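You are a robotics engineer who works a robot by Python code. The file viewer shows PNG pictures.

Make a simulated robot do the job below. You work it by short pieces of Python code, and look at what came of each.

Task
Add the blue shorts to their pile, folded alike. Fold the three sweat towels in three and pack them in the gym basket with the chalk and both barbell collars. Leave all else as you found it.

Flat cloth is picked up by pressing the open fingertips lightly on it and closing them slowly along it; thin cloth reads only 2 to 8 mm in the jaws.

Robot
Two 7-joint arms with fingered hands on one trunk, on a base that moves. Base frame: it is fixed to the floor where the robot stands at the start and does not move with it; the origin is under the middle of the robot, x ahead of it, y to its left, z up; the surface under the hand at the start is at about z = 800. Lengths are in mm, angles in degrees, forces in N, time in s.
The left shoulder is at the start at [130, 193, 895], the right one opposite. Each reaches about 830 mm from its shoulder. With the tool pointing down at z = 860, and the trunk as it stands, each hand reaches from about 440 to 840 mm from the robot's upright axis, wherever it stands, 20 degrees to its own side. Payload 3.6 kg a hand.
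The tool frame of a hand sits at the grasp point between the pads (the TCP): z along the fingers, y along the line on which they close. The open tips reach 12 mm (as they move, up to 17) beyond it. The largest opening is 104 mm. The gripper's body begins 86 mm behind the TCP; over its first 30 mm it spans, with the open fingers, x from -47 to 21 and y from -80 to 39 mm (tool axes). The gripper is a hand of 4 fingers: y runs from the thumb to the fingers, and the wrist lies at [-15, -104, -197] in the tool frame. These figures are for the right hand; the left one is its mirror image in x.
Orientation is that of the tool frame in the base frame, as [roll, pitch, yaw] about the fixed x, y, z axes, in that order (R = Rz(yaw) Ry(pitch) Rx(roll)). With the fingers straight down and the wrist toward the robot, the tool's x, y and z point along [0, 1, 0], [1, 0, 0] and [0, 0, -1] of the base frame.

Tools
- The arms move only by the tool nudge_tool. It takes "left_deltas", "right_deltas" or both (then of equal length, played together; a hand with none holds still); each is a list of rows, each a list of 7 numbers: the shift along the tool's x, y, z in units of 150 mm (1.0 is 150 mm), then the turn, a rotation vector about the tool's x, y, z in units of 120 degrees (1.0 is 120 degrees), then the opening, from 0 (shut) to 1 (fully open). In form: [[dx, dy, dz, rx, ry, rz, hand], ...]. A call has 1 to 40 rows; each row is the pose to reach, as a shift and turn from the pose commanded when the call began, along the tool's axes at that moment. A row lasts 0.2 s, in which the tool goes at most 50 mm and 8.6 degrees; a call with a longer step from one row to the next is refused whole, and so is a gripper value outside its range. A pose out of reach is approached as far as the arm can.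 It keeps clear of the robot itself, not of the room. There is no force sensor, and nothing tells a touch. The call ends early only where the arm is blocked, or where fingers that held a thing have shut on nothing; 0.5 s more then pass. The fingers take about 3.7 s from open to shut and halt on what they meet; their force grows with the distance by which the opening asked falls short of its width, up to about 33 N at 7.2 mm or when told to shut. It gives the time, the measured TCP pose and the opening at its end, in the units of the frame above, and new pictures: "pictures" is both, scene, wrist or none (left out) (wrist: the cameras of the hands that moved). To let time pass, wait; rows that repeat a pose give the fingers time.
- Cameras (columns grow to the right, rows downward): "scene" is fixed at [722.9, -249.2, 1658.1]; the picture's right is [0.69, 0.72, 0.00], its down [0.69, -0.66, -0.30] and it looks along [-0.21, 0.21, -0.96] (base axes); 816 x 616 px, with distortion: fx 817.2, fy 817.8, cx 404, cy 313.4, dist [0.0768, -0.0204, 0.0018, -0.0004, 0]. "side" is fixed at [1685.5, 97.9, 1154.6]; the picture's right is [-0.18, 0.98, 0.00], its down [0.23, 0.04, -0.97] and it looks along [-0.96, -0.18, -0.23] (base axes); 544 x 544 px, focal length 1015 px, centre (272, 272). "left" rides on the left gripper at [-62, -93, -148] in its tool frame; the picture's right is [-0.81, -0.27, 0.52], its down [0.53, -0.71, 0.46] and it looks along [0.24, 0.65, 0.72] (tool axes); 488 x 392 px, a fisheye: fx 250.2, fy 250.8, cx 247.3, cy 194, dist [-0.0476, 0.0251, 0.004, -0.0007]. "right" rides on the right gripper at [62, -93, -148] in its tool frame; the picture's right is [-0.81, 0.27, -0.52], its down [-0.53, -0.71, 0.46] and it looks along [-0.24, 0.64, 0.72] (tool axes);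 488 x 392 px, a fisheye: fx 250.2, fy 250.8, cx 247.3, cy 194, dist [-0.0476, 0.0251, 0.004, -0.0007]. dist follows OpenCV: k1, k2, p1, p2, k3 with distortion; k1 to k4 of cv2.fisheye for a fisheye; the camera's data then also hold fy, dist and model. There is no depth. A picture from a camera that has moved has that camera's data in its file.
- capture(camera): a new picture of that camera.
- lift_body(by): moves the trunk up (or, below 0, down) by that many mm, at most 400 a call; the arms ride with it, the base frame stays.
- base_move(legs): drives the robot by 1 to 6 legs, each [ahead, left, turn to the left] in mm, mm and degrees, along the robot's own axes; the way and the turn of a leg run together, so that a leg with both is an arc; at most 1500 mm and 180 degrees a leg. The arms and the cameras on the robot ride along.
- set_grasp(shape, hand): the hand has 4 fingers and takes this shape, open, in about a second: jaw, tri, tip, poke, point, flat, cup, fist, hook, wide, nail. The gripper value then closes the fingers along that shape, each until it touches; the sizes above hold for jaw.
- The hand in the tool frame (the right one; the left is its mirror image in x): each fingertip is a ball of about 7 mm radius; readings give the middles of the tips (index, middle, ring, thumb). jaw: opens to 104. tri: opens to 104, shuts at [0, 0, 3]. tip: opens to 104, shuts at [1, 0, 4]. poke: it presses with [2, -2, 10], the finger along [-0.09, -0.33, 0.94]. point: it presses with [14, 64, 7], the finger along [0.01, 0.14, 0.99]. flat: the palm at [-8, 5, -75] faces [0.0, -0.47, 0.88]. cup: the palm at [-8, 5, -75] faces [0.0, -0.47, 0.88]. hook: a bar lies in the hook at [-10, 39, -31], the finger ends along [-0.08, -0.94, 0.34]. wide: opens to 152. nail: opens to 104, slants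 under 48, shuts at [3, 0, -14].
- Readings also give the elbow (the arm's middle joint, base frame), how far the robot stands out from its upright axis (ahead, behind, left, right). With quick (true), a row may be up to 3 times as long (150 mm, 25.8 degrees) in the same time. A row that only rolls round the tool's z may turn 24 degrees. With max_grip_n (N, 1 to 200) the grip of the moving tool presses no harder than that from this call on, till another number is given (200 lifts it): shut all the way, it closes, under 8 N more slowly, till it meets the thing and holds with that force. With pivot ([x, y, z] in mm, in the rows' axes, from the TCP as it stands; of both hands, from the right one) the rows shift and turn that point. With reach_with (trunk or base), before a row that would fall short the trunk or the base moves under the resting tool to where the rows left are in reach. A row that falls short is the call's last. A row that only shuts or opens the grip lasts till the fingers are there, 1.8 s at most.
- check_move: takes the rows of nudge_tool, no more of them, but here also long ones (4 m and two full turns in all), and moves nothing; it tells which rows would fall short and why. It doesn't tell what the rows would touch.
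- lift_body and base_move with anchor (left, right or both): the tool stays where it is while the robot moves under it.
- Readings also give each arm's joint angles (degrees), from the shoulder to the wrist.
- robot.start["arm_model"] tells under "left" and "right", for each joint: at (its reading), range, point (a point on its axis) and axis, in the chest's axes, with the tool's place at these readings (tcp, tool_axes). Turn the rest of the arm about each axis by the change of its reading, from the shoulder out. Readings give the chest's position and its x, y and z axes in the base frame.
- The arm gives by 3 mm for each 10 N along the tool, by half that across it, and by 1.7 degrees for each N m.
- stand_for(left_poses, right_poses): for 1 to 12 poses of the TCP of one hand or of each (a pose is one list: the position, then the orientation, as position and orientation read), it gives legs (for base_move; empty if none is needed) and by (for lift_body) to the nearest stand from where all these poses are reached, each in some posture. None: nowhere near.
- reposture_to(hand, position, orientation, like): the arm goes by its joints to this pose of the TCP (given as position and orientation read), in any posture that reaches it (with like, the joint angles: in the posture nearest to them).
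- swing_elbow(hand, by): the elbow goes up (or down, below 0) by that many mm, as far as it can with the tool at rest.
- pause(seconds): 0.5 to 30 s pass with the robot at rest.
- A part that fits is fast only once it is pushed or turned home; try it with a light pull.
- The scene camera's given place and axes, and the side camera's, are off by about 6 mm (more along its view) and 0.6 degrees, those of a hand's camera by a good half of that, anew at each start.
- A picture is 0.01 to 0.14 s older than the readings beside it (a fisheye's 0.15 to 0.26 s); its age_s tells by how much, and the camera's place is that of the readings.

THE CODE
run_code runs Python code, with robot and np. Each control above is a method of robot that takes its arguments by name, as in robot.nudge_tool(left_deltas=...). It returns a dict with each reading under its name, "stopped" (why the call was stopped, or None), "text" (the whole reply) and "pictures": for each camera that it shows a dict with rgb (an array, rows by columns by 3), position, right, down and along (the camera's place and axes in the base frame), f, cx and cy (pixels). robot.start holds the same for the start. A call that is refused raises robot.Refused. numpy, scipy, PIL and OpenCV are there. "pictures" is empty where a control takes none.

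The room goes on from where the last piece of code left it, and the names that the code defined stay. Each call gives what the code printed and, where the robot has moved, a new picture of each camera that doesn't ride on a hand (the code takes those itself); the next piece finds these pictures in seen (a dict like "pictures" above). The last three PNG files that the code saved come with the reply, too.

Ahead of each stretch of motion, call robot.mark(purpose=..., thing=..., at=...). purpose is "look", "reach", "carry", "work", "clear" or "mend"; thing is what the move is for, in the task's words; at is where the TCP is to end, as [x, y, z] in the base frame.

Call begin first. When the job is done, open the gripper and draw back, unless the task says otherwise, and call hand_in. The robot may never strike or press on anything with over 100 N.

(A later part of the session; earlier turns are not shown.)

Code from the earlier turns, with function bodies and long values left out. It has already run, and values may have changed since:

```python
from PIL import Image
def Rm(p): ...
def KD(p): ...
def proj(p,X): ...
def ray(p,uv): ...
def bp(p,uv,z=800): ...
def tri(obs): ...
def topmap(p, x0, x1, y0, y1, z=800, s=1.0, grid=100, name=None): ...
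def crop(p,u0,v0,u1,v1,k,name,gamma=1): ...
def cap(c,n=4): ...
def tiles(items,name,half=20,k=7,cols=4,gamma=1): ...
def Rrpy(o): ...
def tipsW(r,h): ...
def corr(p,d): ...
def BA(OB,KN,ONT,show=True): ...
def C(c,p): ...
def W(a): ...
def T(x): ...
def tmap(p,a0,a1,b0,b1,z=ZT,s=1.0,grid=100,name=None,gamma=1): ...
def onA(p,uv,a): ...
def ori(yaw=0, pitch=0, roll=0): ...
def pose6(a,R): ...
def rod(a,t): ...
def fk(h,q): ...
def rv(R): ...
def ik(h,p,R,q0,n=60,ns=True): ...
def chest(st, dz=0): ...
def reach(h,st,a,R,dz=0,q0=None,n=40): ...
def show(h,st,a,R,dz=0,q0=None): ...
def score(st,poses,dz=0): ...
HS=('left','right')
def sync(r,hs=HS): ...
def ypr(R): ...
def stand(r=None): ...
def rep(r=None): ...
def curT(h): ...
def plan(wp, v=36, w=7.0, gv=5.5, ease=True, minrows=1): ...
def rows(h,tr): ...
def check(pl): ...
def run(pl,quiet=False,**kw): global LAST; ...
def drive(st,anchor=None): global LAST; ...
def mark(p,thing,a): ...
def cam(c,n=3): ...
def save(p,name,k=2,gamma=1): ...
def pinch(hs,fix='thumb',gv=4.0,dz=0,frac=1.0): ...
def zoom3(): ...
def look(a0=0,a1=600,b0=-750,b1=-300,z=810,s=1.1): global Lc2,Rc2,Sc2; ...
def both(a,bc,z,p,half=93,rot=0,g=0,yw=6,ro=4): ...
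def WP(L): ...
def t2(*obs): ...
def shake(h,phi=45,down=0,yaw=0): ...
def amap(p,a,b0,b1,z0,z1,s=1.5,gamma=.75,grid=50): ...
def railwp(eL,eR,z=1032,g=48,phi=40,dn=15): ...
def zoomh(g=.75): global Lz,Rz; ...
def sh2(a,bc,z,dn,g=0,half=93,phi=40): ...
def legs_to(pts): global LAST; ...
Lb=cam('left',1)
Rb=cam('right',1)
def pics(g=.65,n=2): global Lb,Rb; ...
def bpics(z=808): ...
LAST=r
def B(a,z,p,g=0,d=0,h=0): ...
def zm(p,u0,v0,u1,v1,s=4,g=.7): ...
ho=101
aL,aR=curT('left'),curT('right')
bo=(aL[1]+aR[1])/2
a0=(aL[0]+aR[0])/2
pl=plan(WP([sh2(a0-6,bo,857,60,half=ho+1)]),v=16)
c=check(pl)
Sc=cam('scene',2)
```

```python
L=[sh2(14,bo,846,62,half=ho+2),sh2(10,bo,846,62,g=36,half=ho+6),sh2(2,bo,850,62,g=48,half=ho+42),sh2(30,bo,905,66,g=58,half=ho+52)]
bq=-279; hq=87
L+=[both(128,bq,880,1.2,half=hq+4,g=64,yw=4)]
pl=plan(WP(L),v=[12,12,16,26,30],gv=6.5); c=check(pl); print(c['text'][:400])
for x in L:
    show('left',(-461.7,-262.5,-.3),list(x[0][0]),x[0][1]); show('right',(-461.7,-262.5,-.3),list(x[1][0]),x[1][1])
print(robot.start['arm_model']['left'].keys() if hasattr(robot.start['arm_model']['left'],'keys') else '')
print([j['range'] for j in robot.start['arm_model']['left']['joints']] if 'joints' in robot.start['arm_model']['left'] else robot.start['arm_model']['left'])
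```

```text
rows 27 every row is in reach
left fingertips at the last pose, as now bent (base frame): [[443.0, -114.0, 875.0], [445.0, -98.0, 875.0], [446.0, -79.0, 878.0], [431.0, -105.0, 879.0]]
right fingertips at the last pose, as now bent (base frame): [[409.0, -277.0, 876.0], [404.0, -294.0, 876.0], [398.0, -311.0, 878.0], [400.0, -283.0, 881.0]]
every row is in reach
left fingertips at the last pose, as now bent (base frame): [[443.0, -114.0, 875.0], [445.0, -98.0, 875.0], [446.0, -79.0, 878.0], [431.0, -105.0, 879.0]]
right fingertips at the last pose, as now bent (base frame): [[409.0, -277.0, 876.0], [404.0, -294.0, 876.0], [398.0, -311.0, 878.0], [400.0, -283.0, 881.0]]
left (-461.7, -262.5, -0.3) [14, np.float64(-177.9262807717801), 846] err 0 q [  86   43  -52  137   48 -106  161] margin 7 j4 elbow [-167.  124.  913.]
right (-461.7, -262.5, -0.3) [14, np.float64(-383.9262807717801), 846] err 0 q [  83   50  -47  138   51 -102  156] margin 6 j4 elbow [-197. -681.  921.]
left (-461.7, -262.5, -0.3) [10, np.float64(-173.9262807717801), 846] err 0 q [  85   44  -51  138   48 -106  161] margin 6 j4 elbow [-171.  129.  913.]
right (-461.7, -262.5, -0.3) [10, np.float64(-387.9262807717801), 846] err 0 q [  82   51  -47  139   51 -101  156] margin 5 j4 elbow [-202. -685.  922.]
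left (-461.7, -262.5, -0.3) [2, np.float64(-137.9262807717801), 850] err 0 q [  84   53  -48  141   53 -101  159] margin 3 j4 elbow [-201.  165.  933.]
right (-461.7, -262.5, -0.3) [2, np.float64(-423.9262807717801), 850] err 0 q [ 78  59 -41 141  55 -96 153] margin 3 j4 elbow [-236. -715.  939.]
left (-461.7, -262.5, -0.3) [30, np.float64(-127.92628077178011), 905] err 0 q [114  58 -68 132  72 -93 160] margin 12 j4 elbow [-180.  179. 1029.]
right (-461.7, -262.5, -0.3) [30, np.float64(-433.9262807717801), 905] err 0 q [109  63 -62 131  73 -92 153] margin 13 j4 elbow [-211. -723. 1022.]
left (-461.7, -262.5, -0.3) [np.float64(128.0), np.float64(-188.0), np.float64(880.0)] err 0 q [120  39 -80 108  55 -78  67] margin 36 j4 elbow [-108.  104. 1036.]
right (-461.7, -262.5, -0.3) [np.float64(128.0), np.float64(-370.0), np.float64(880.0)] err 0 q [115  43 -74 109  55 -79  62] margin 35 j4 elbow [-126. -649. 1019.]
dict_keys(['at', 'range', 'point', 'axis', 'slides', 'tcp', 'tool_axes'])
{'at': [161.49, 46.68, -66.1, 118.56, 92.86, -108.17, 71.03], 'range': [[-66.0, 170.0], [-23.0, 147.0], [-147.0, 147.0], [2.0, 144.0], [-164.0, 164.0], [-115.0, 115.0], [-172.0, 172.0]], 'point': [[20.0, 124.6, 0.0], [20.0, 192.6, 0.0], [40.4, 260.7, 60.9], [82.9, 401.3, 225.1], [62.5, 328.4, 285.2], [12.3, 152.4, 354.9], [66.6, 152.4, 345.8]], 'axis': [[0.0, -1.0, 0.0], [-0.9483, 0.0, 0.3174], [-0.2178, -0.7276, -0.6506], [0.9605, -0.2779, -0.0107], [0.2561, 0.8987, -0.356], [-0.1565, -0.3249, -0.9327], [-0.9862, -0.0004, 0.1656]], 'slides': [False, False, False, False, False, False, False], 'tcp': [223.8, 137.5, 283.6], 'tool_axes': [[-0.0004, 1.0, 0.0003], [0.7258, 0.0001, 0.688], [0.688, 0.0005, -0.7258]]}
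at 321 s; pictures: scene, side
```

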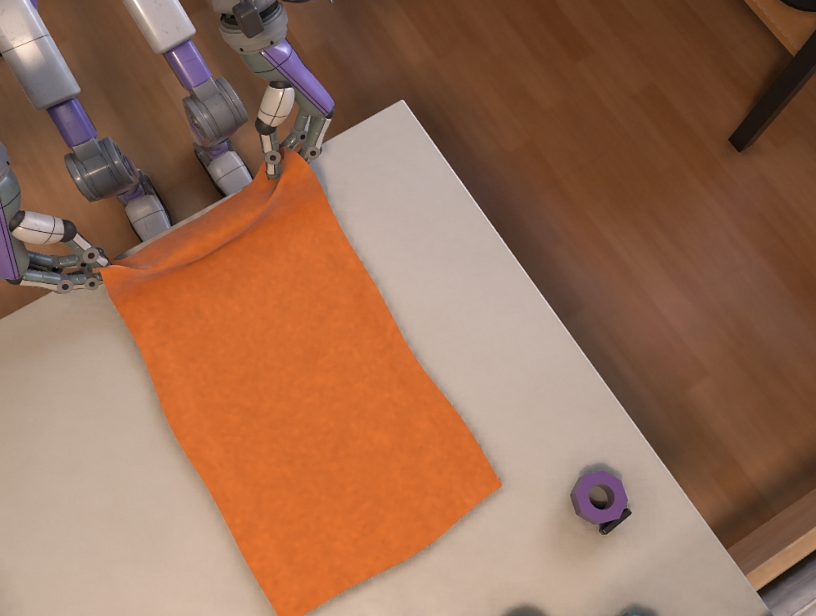

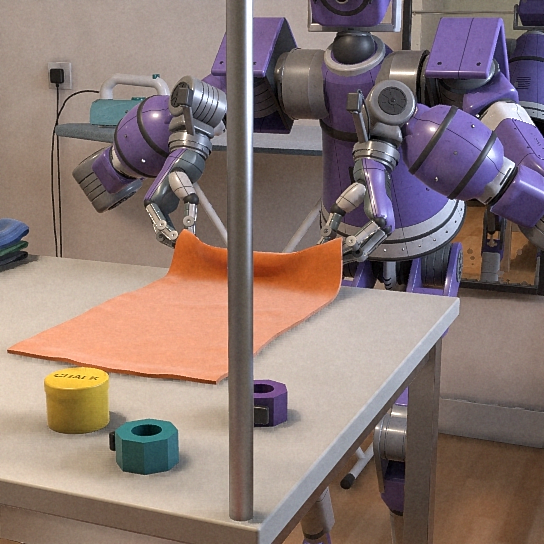

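```python
mark('reach','orange sweat towel',[128,bq-hq,880])
L[-1]=both(120,bq,880,1.2,half=hq+4,g=64,yw=4)
run(plan(WP(L),v=[12,12,16,26,30],gv=6.5)); pics()
Sc=cam('scene',2); Image.fromarray(np.hstack([tmap(p,-60,520,-480,-80,z=803,s=1.1,gamma=.8,grid=50) for p in (Sc,Lb,Rb)])).save('a.png')
```

```text
t 327.9 stopped None stand (-461.7, -262.5, -0.3) chest z 1066.4
  left [ 120.  -188.4  880. ] ypr [-4.1  1.4 -4.1] cmd [ 120. -188.  880.] gap 63.2 q [109, 38, -66, 110, 50, -86, 62] elbow [-114.   96.  993.]
  right [ 120.  -369.4  880.2] ypr [4.2 1.3 4. ] cmd [ 120. -370.  880.] gap 63.0 q [106, 40, -62, 110, 50, -86, 58] elbow [-130. -640.  983.]
at 328 s; pictures: scene, side, left.png, right.png, a.png
```

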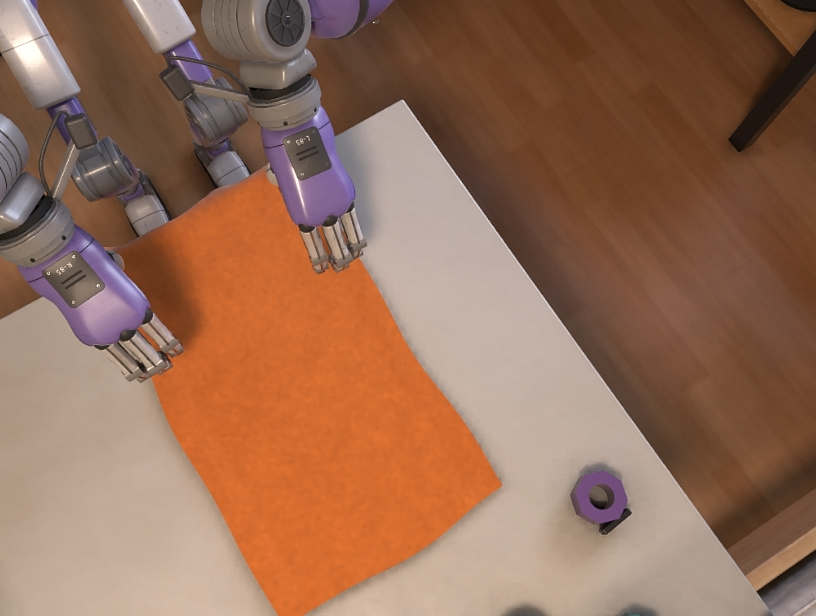

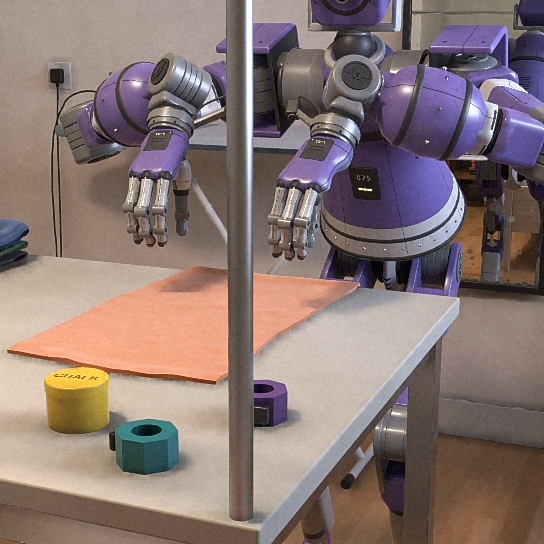

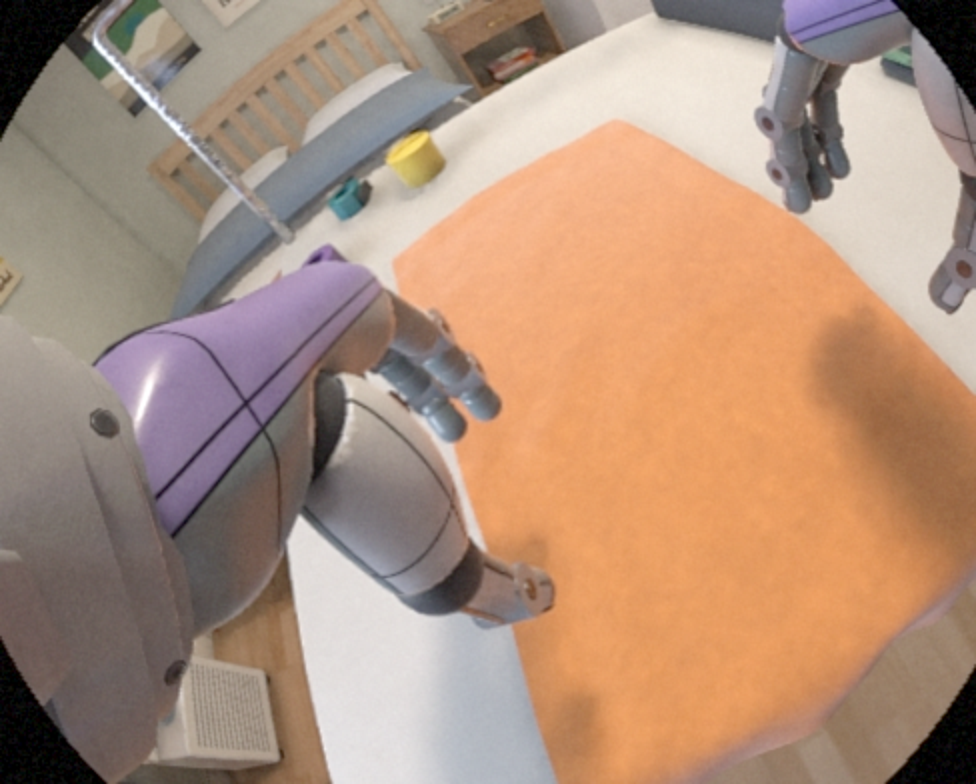

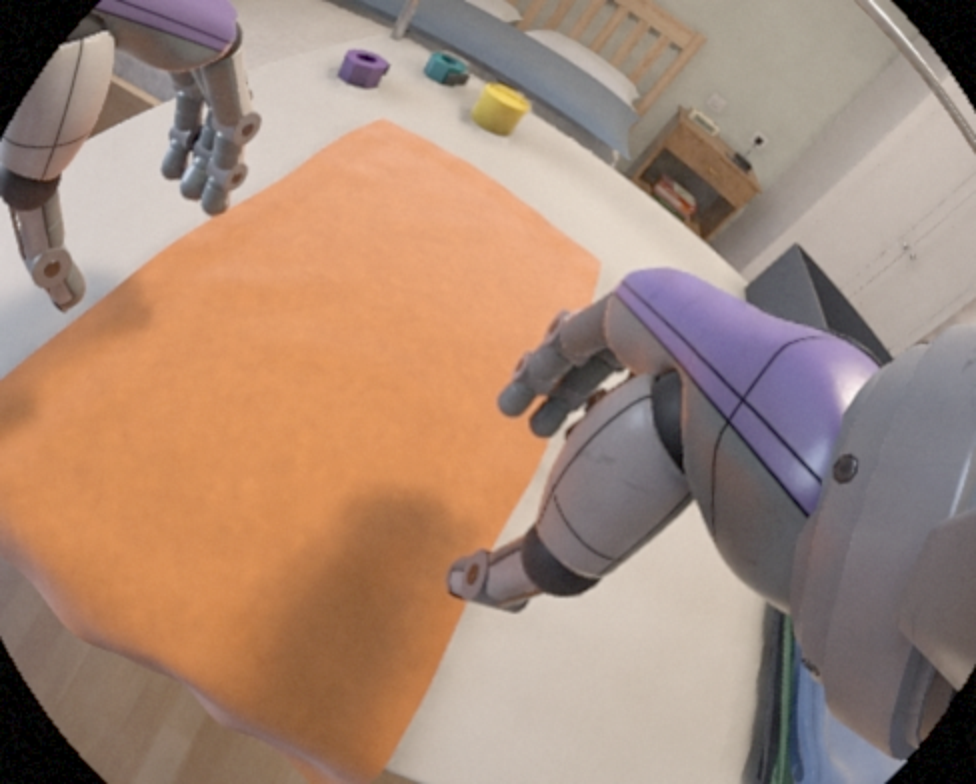

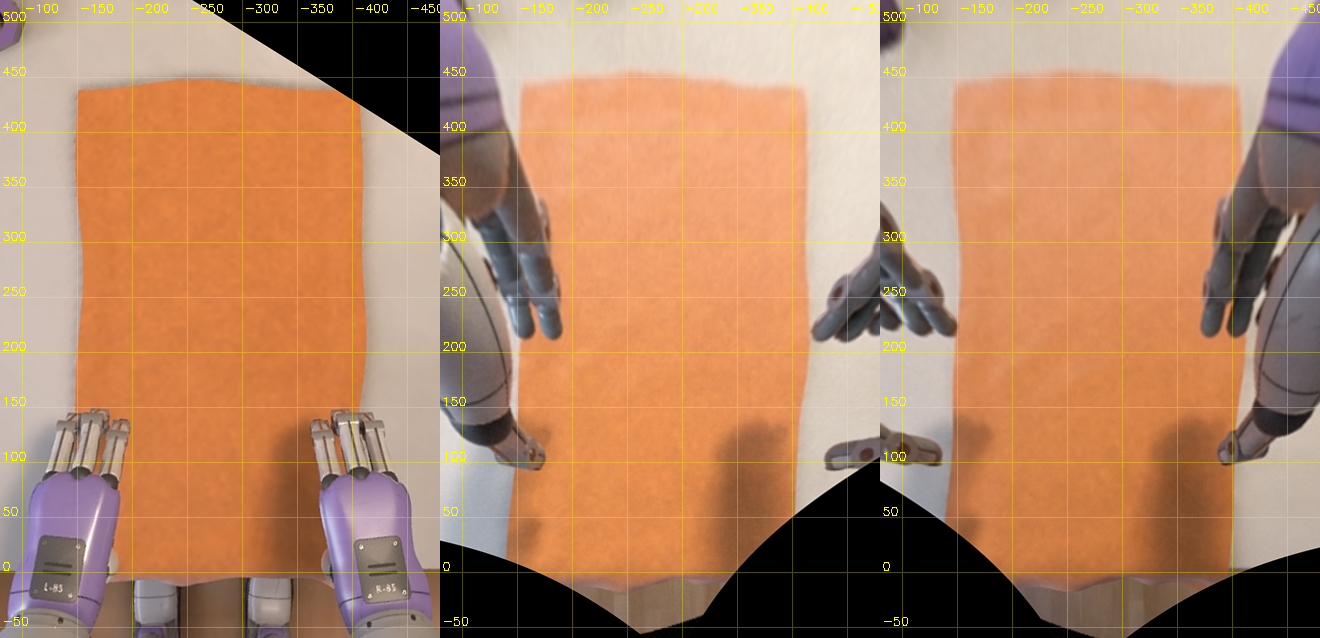

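```python
bq=-275.5; hq=86
mark('reach','orange sweat towel',[131,bq-hq,810.5])
run(plan(WP([both(130,bq,828,1.2,half=hq,g=64,yw=4),both(131,bq,810.5,1.2,half=hq,g=64,yw=4)]),v=[22,7]))
print(tipsW(LAST,'left'),tipsW(LAST,'right'))
pinch(HS,fix=None); pics()
```

```text
t 329.8 stopped None stand (-461.7, -262.5, -0.3) chest z 1065.0
  left [ 131.2 -189.6  814.5] ypr [-3.9  1.2 -4. ] cmd [ 131.  -189.5  810.5] gap 63.4 q [104, 37, -71, 106, 43, -78, 63] elbow [-120.   92.  964.]
  right [ 131.  -361.3  814.2] ypr [4.1 1.3 4.1] cmd [ 131.  -361.5  810.5] gap 63.0 q [100, 39, -66, 107, 43, -78, 58] elbow [-135. -633.  953.]
[[ 474.22938482 -123.03336563  811.81713543]
 [ 479.67405083 -107.50266239  810.18837238]
 [ 482.97862806  -89.97828668  813.32461616]
 [ 400.09162747  -96.69568406  811.01124078]] [[ 440.48452183 -273.68347111  811.60024016]
 [ 438.95162396 -290.78377901  810.28886913]
 [ 436.93906339 -307.65343747  813.69096015]
 [ 363.20461935 -268.98305046  810.42860951]]
t 336.7 stopped None stand (-461.7, -262.5, -0.3) chest z 1064.9
  left [ 131.8 -190.4  814.2] ypr [-4.1  1.5 -4.1] cmd [ 131.  -189.5  810.5] gap 7.0 q [103, 37, -71, 106, 43, -78, 63] elbow [-120.   92.  964.]
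  right [ 131.4 -360.8  813.7] ypr [4.2 1.7 4.1] cmd [ 131.  -361.5  810.5] gap 9.1 q [100, 39, -66, 107, 42, -78, 59] elbow [-135. -633.  952.]
at 337 s; pictures: scene, side, left.png, right.png
```

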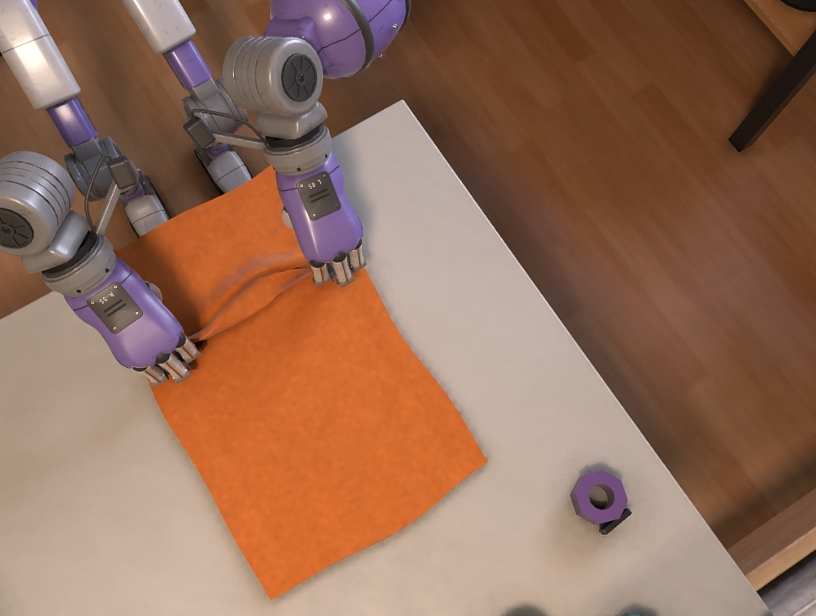

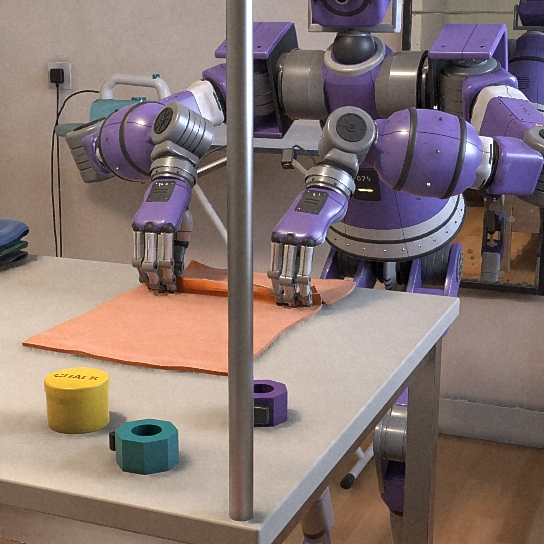

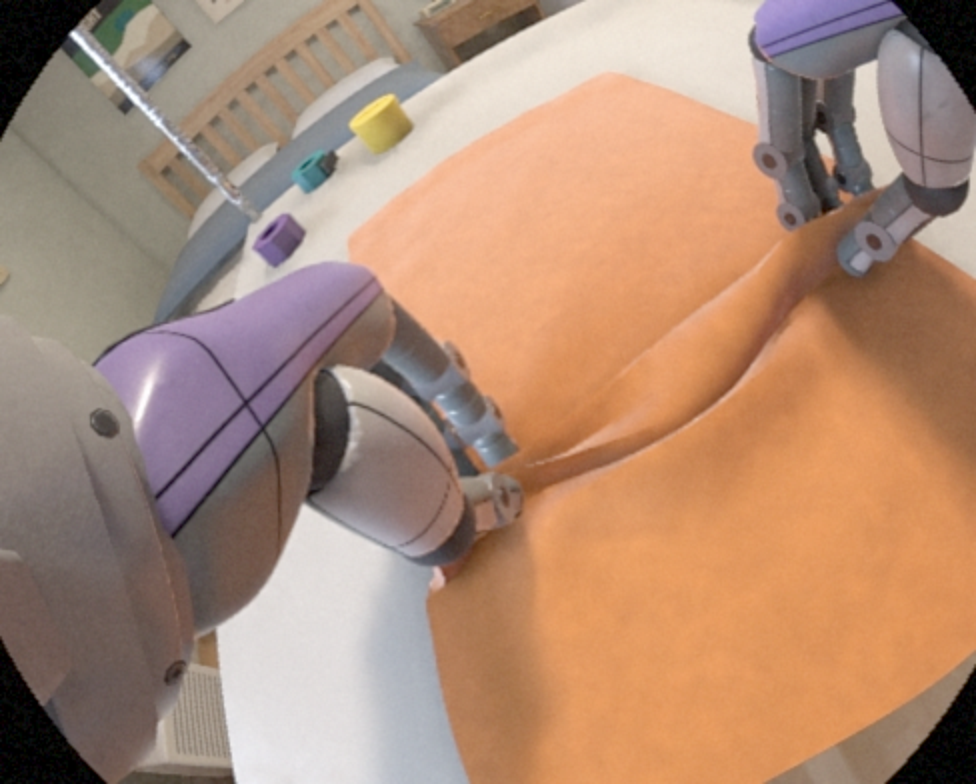

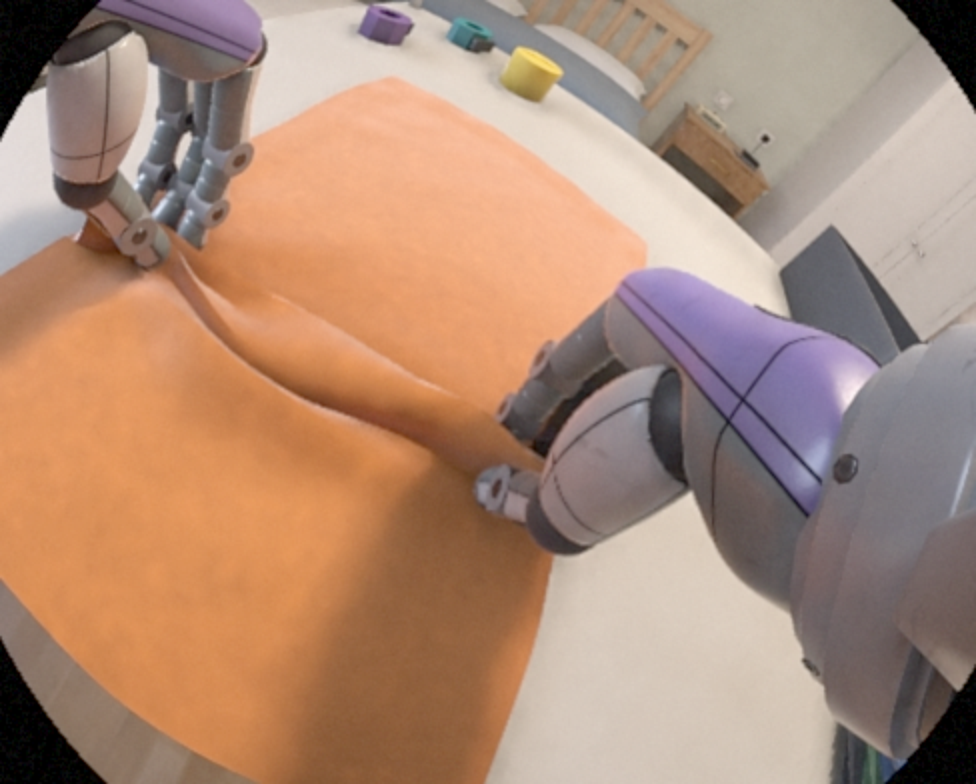

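```python
mark('carry','orange sweat towel',[175,bq-hq,1235])
pl=plan(WP([both(136,bq,850,2,half=hq,yw=4),both(165,bq,1000,8,half=hq,yw=4),both(175,bq,1235,18,half=hq,yw=4)]),v=[18,32,34]); c=check(pl); print(c['text'][:30])
run(pl); robot.pause(seconds=0.5) if False else None
pics(); S=cam('side',2)
Image.fromarray(np.hstack([amap(S,178,-450,-100,880,1260,s=1.4),amap(Lb,172,-450,-100,880,1260,s=1.4)])).save('a.png')
```

```text
rows 16 every row is in reach
left fingertips at the last pose, as now bent (base frame): [[491.0, -126.0, 1235.0], [495.0, -108.0, 1235.0], [495.0, -91.0, 1235.0], [476.0, -117.0, 1233.0]]
right fingertips at the last pose, as now bent (base frame): [[459.0, -282.0, 1236.0], [456.0, -297.0, 1235.0], [449.0, -313.0, 1235.0], [442.0, -283.0, 1234.0]]
every row is in reach
left fin
t 340.5 stopped None stand (-461.7, -262.5, -0.3) chest z 1065.7
  left [ 174.6 -190.  1235. ] ypr [-4.2 17.9 -3.7] cmd [ 175.  -189.5 1235. ] gap 2.6 q [147, 21, -56, 72, 58, -95, 41] elbow [ -98.   14. 1182.]
  right [ 174.6 -362.  1234.6] ypr [ 3.9 17.8  4. ] cmd [ 175.  -361.5 1235. ] gap 7.0 q [145, 22, -53, 73, 57, -96, 39] elbow [-101. -552. 1174.]
at 343 s; pictures: scene, side, left.png, right.png, a.png
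```

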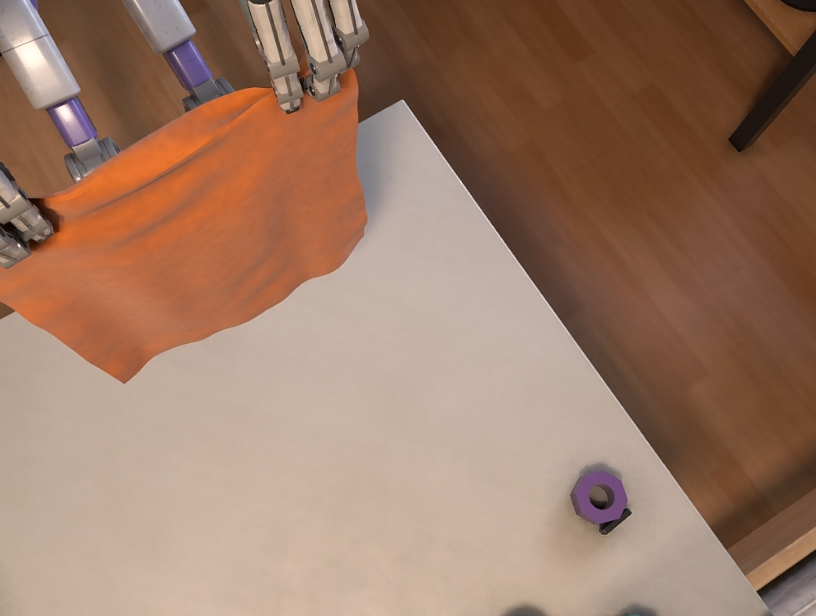

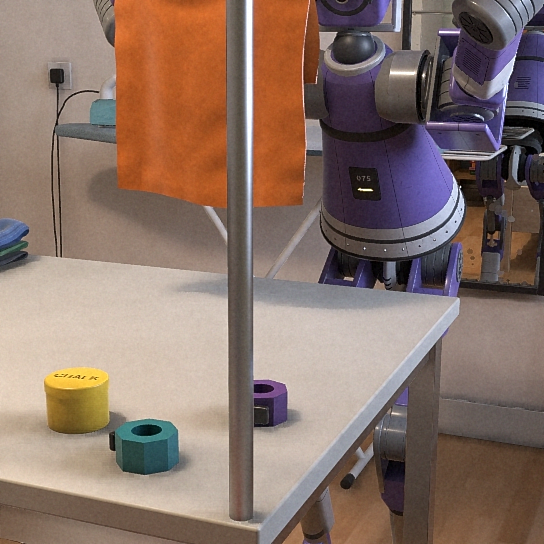

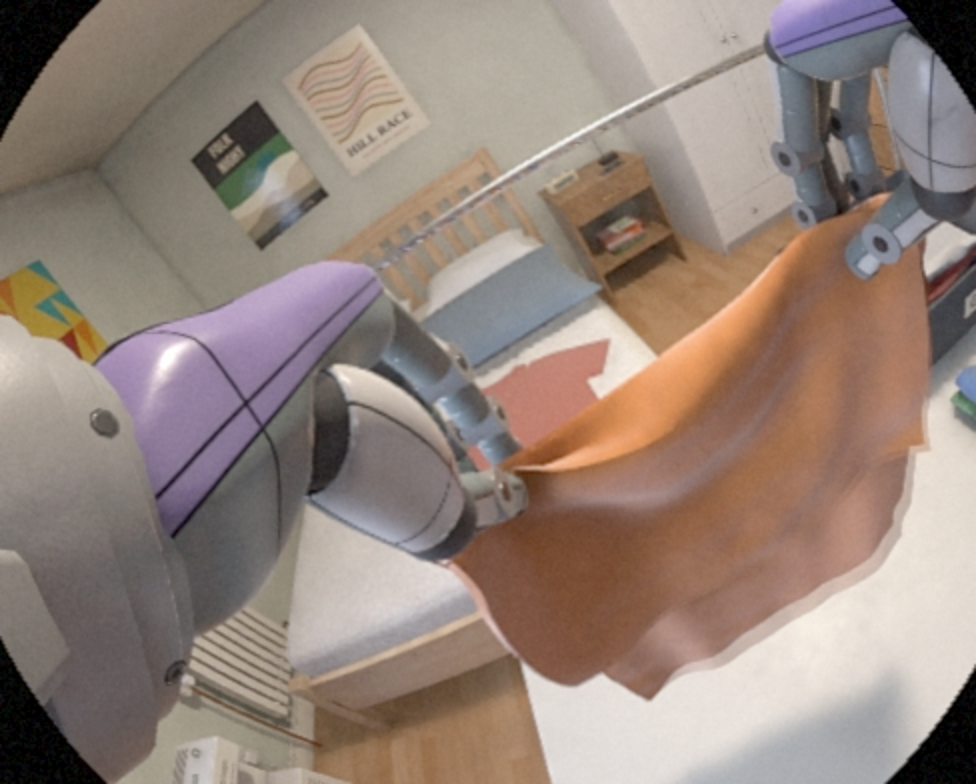

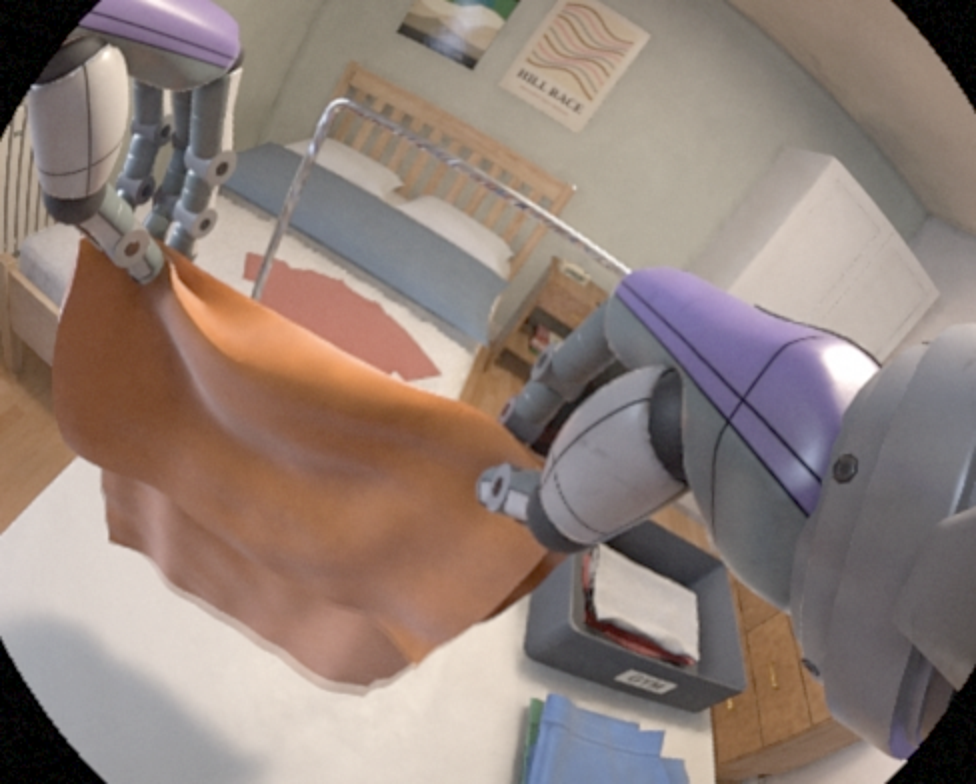

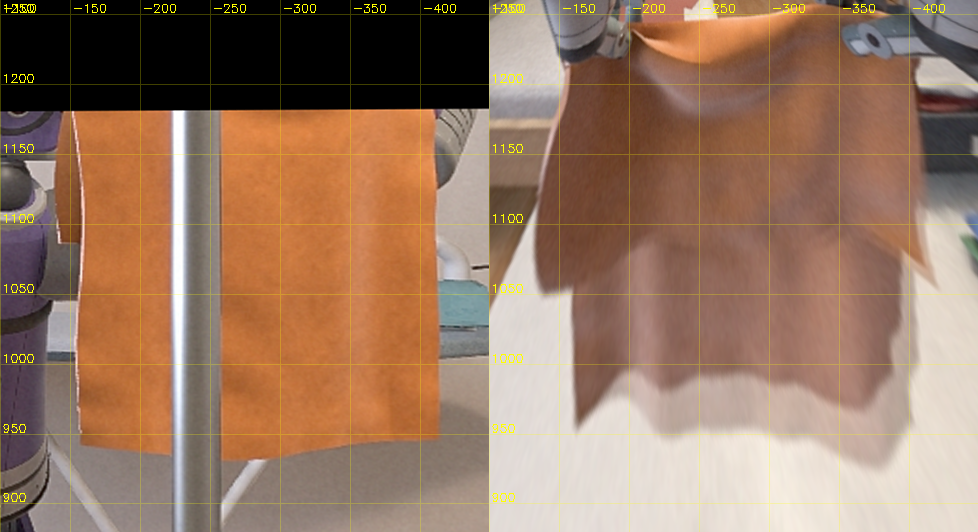

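```python
mark('carry','orange sweat towel',[437,-922,1235])
drive((-202,-822,0)); bpics(836)
```

```text
t 348.6 stopped None stand (-194.6, -827.6, 0.5) chest z 1065.7
  left [ 438.8 -741.4 1234.5] ypr [-3.2 18.  -3.8] cmd [ 438.8 -741.4 1234.5] gap 2.6 q [147, 21, -56, 72, 58, -95, 41] elbow [ 162. -542. 1182.]
  right [ 442.1 -913.4 1234.6] ypr [ 4.8 17.8  4. ] cmd [ 442.1 -913.4 1234.6] gap 7.0 q [145, 22, -53, 73, 57, -96, 38] elbow [  170. -1109.  1174.]
at 350 s; pictures: scene, side, left.png, right.png, a.png
```

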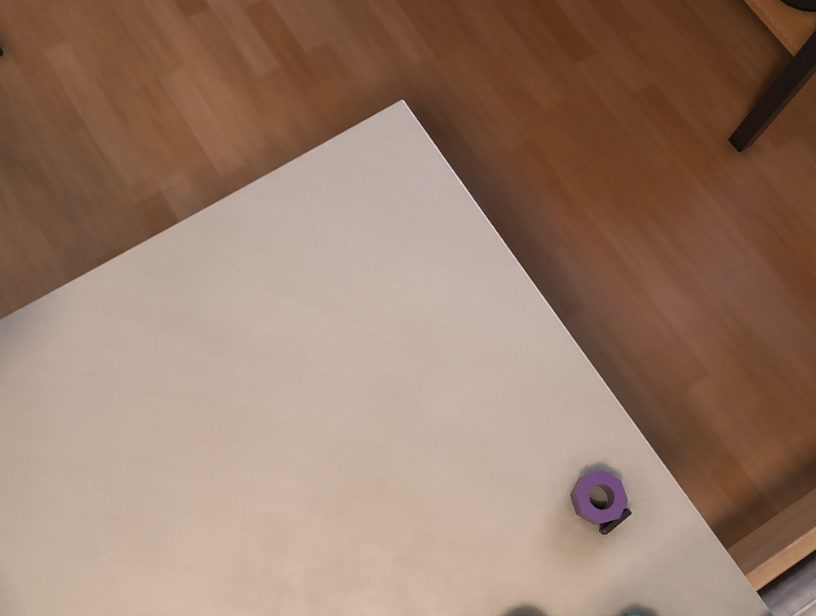

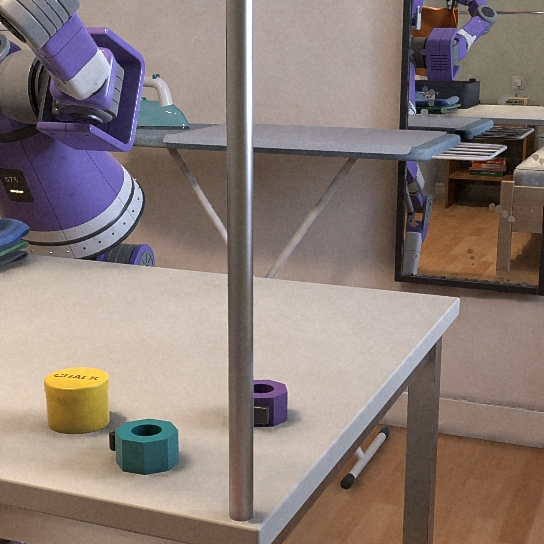

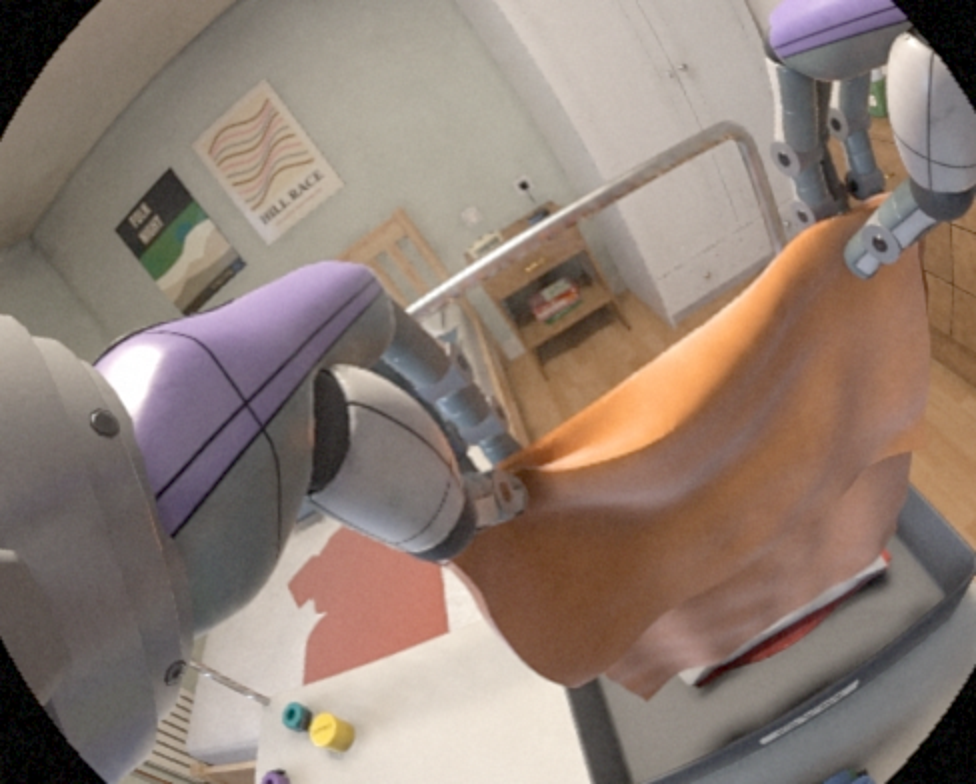

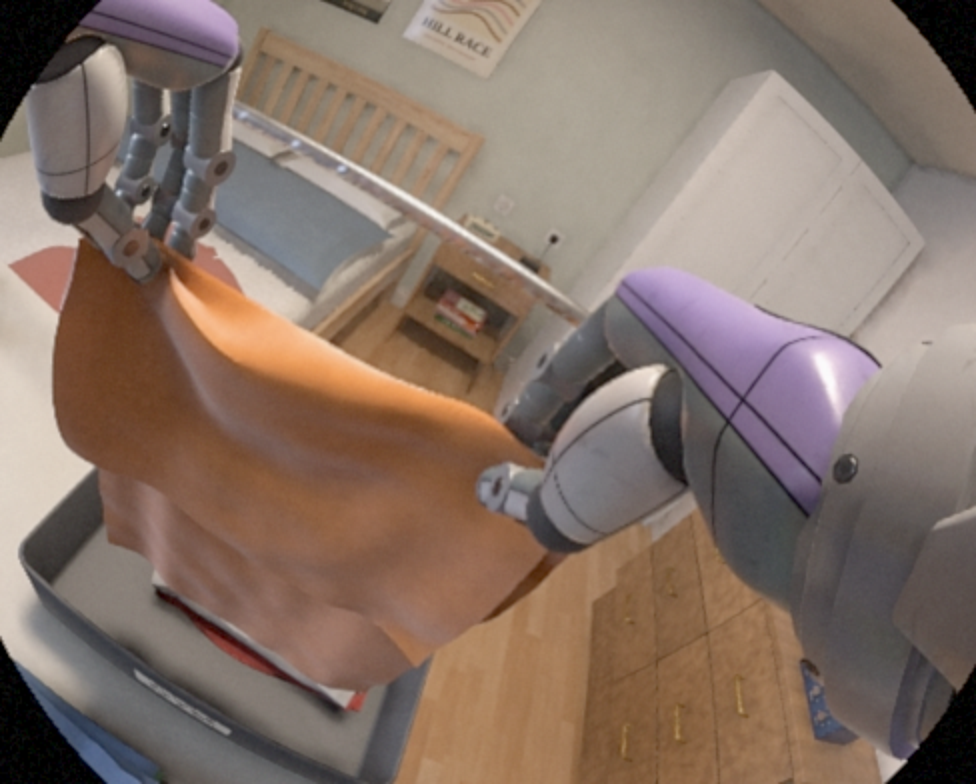

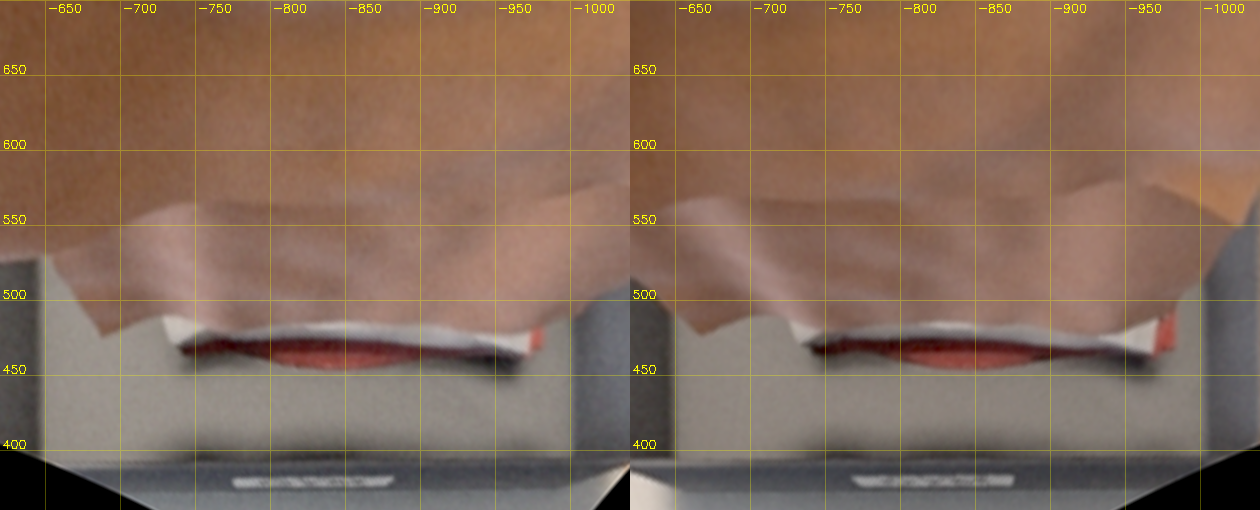

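```python
bc=-855; hf=86
mark('work','orange sweat towel',[641,bc-hf,987])
pl=plan(WP([B(465,1195,18),B(485,1139,19),B(515,1112,20),B(576,1050,23),B(641,987,26)]),v=[18,16,16,22,22]); c=check(pl); print(c['text'][:30])
if 'every row' in c['text']:
    run(pl); bpics(838)
```

```text
rows 19 every row is in reach
left fingertips at the last pose, as now bent (base frame): [[829.0, -789.0, 989.0], [831.0, -771.0, 988.0], [828.0, -753.0, 987.0], [814.0, -780.0, 985.0]]
right fingertips at the last pose, as now bent (base frame): [[796.0, -944.0, 990.0], [793.0, -960.0, 988.0], [784.0, -975.0, 987.0], [779.0, -944.0, 986.0]]
every row is in reach
left fin
t 353.8 stopped None stand (-194.6, -827.7, 0.5) chest z 1066.2
  left [ 641.  -769.6  986.5] ypr [-4.3 25.8 -3.9] cmd [ 641. -769.  987.] gap 2.4 q [123, 7, -65, 39, 41, -47, 35] elbow [ 204. -619. 1058.]
  right [ 641.  -941.6  986.5] ypr [ 4.1 25.8  4. ] cmd [ 641. -941.  987.] gap 6.9 q [120, 16, -59, 47, 41, -49, 30] elbow [  202. -1077.  1042.]
at 354 s; pictures: scene, side, left.png, right.png, a.png
```

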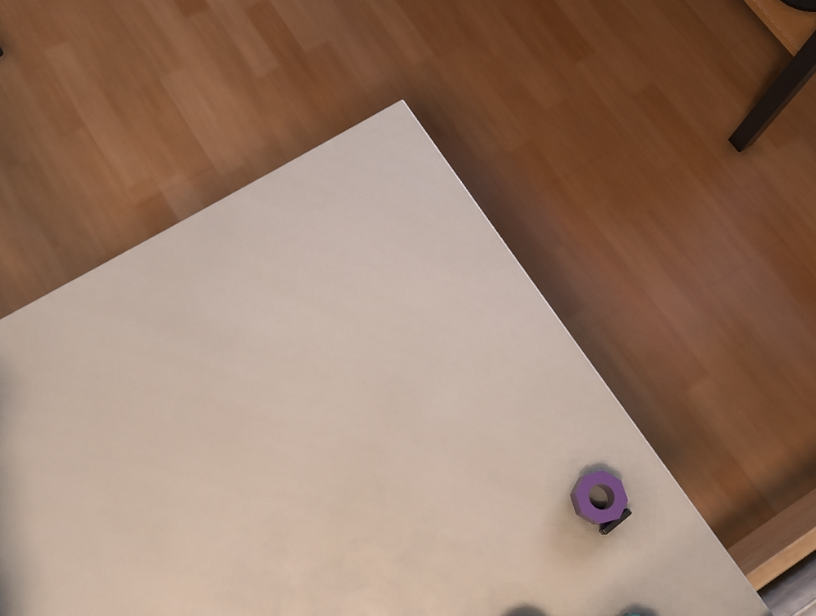

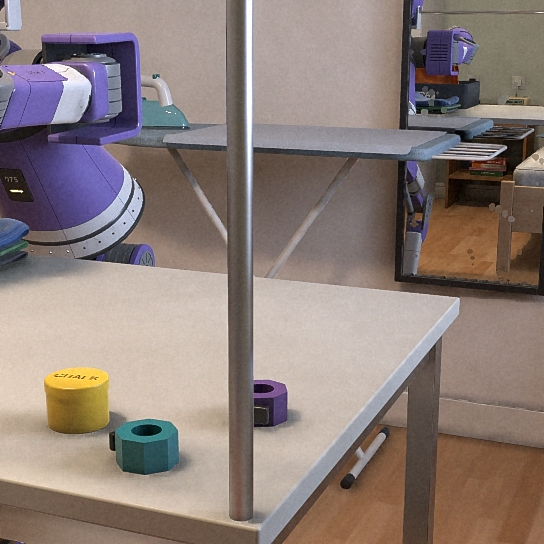

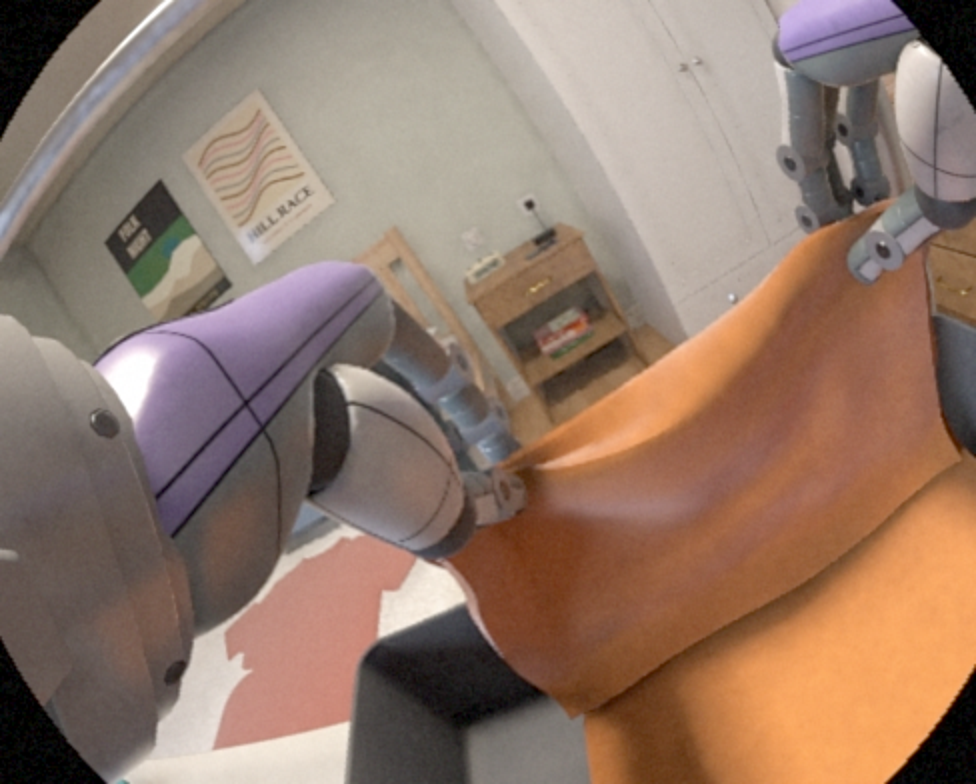

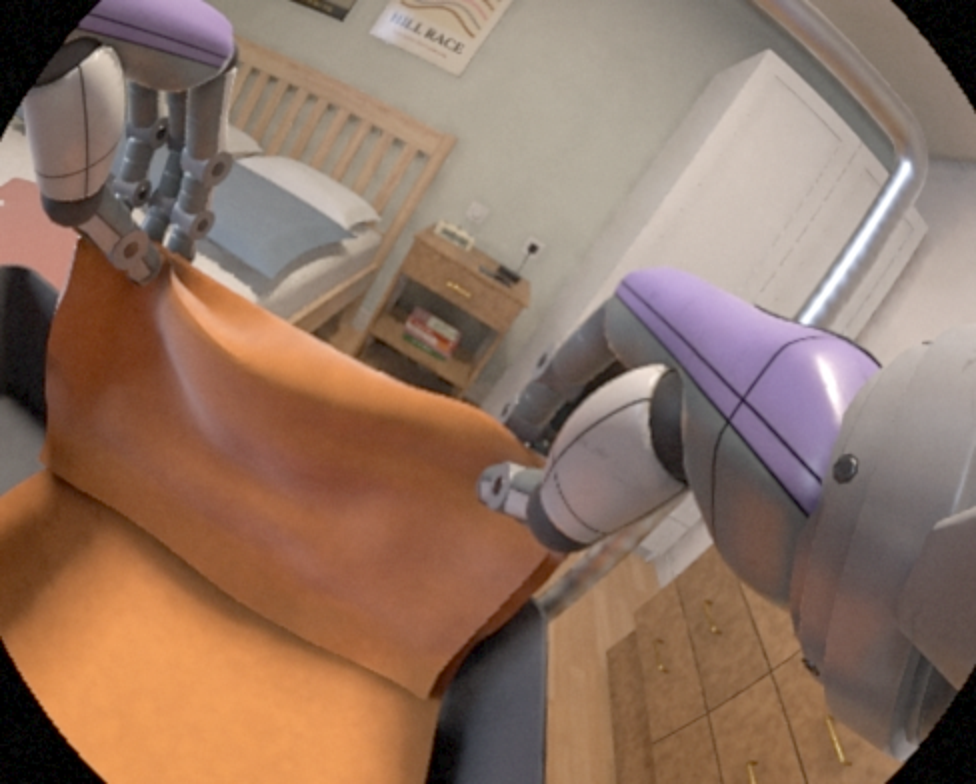

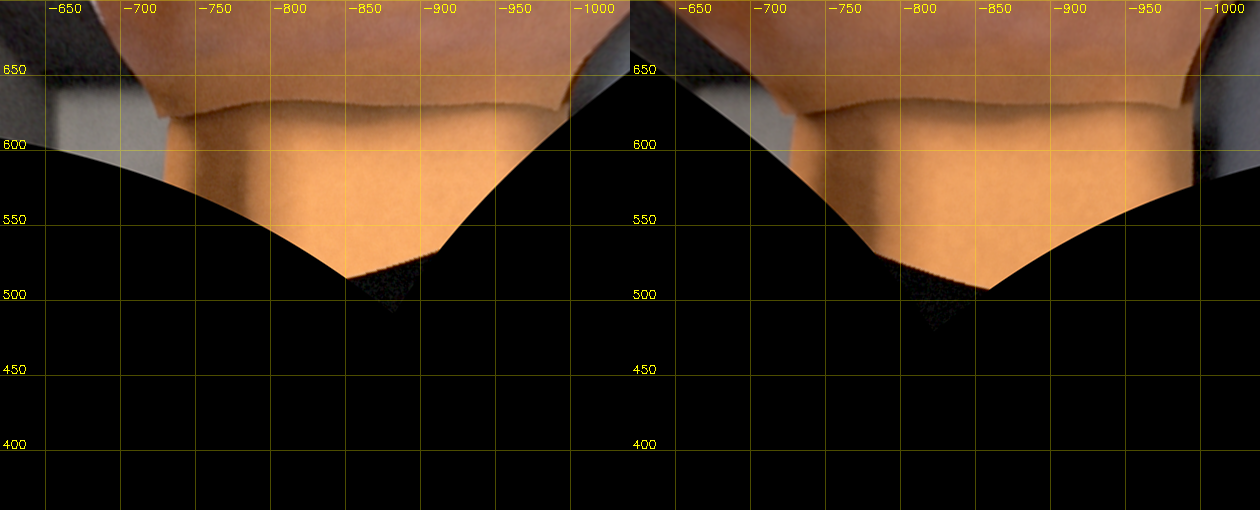

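```python
mark('work','orange sweat towel',[518,bc-hf,887])
run(plan(WP([B(616,968,24),B(562,917,16),B(518,887,8)]),v=[14,20,18])); bpics(842)
```

```text
t 356.7 stopped None stand (-194.6, -827.7, 0.5) chest z 1065.8
  left [ 518.1 -769.   886.6] ypr [-4.3  8.  -4.2] cmd [ 518. -769.  887.] gap 2.2 q [113, 22, -67, 76, 44, -70, 48] elbow [ 184. -537. 1002.]
  right [ 518.6 -940.7  887.1] ypr [4.  7.9 4. ] cmd [ 518. -941.  887.] gap 6.7 q [109, 30, -60, 80, 45, -71, 42] elbow [  171. -1149.   988.]
at 357 s; pictures: scene, side, left.png, right.png, a.png
```

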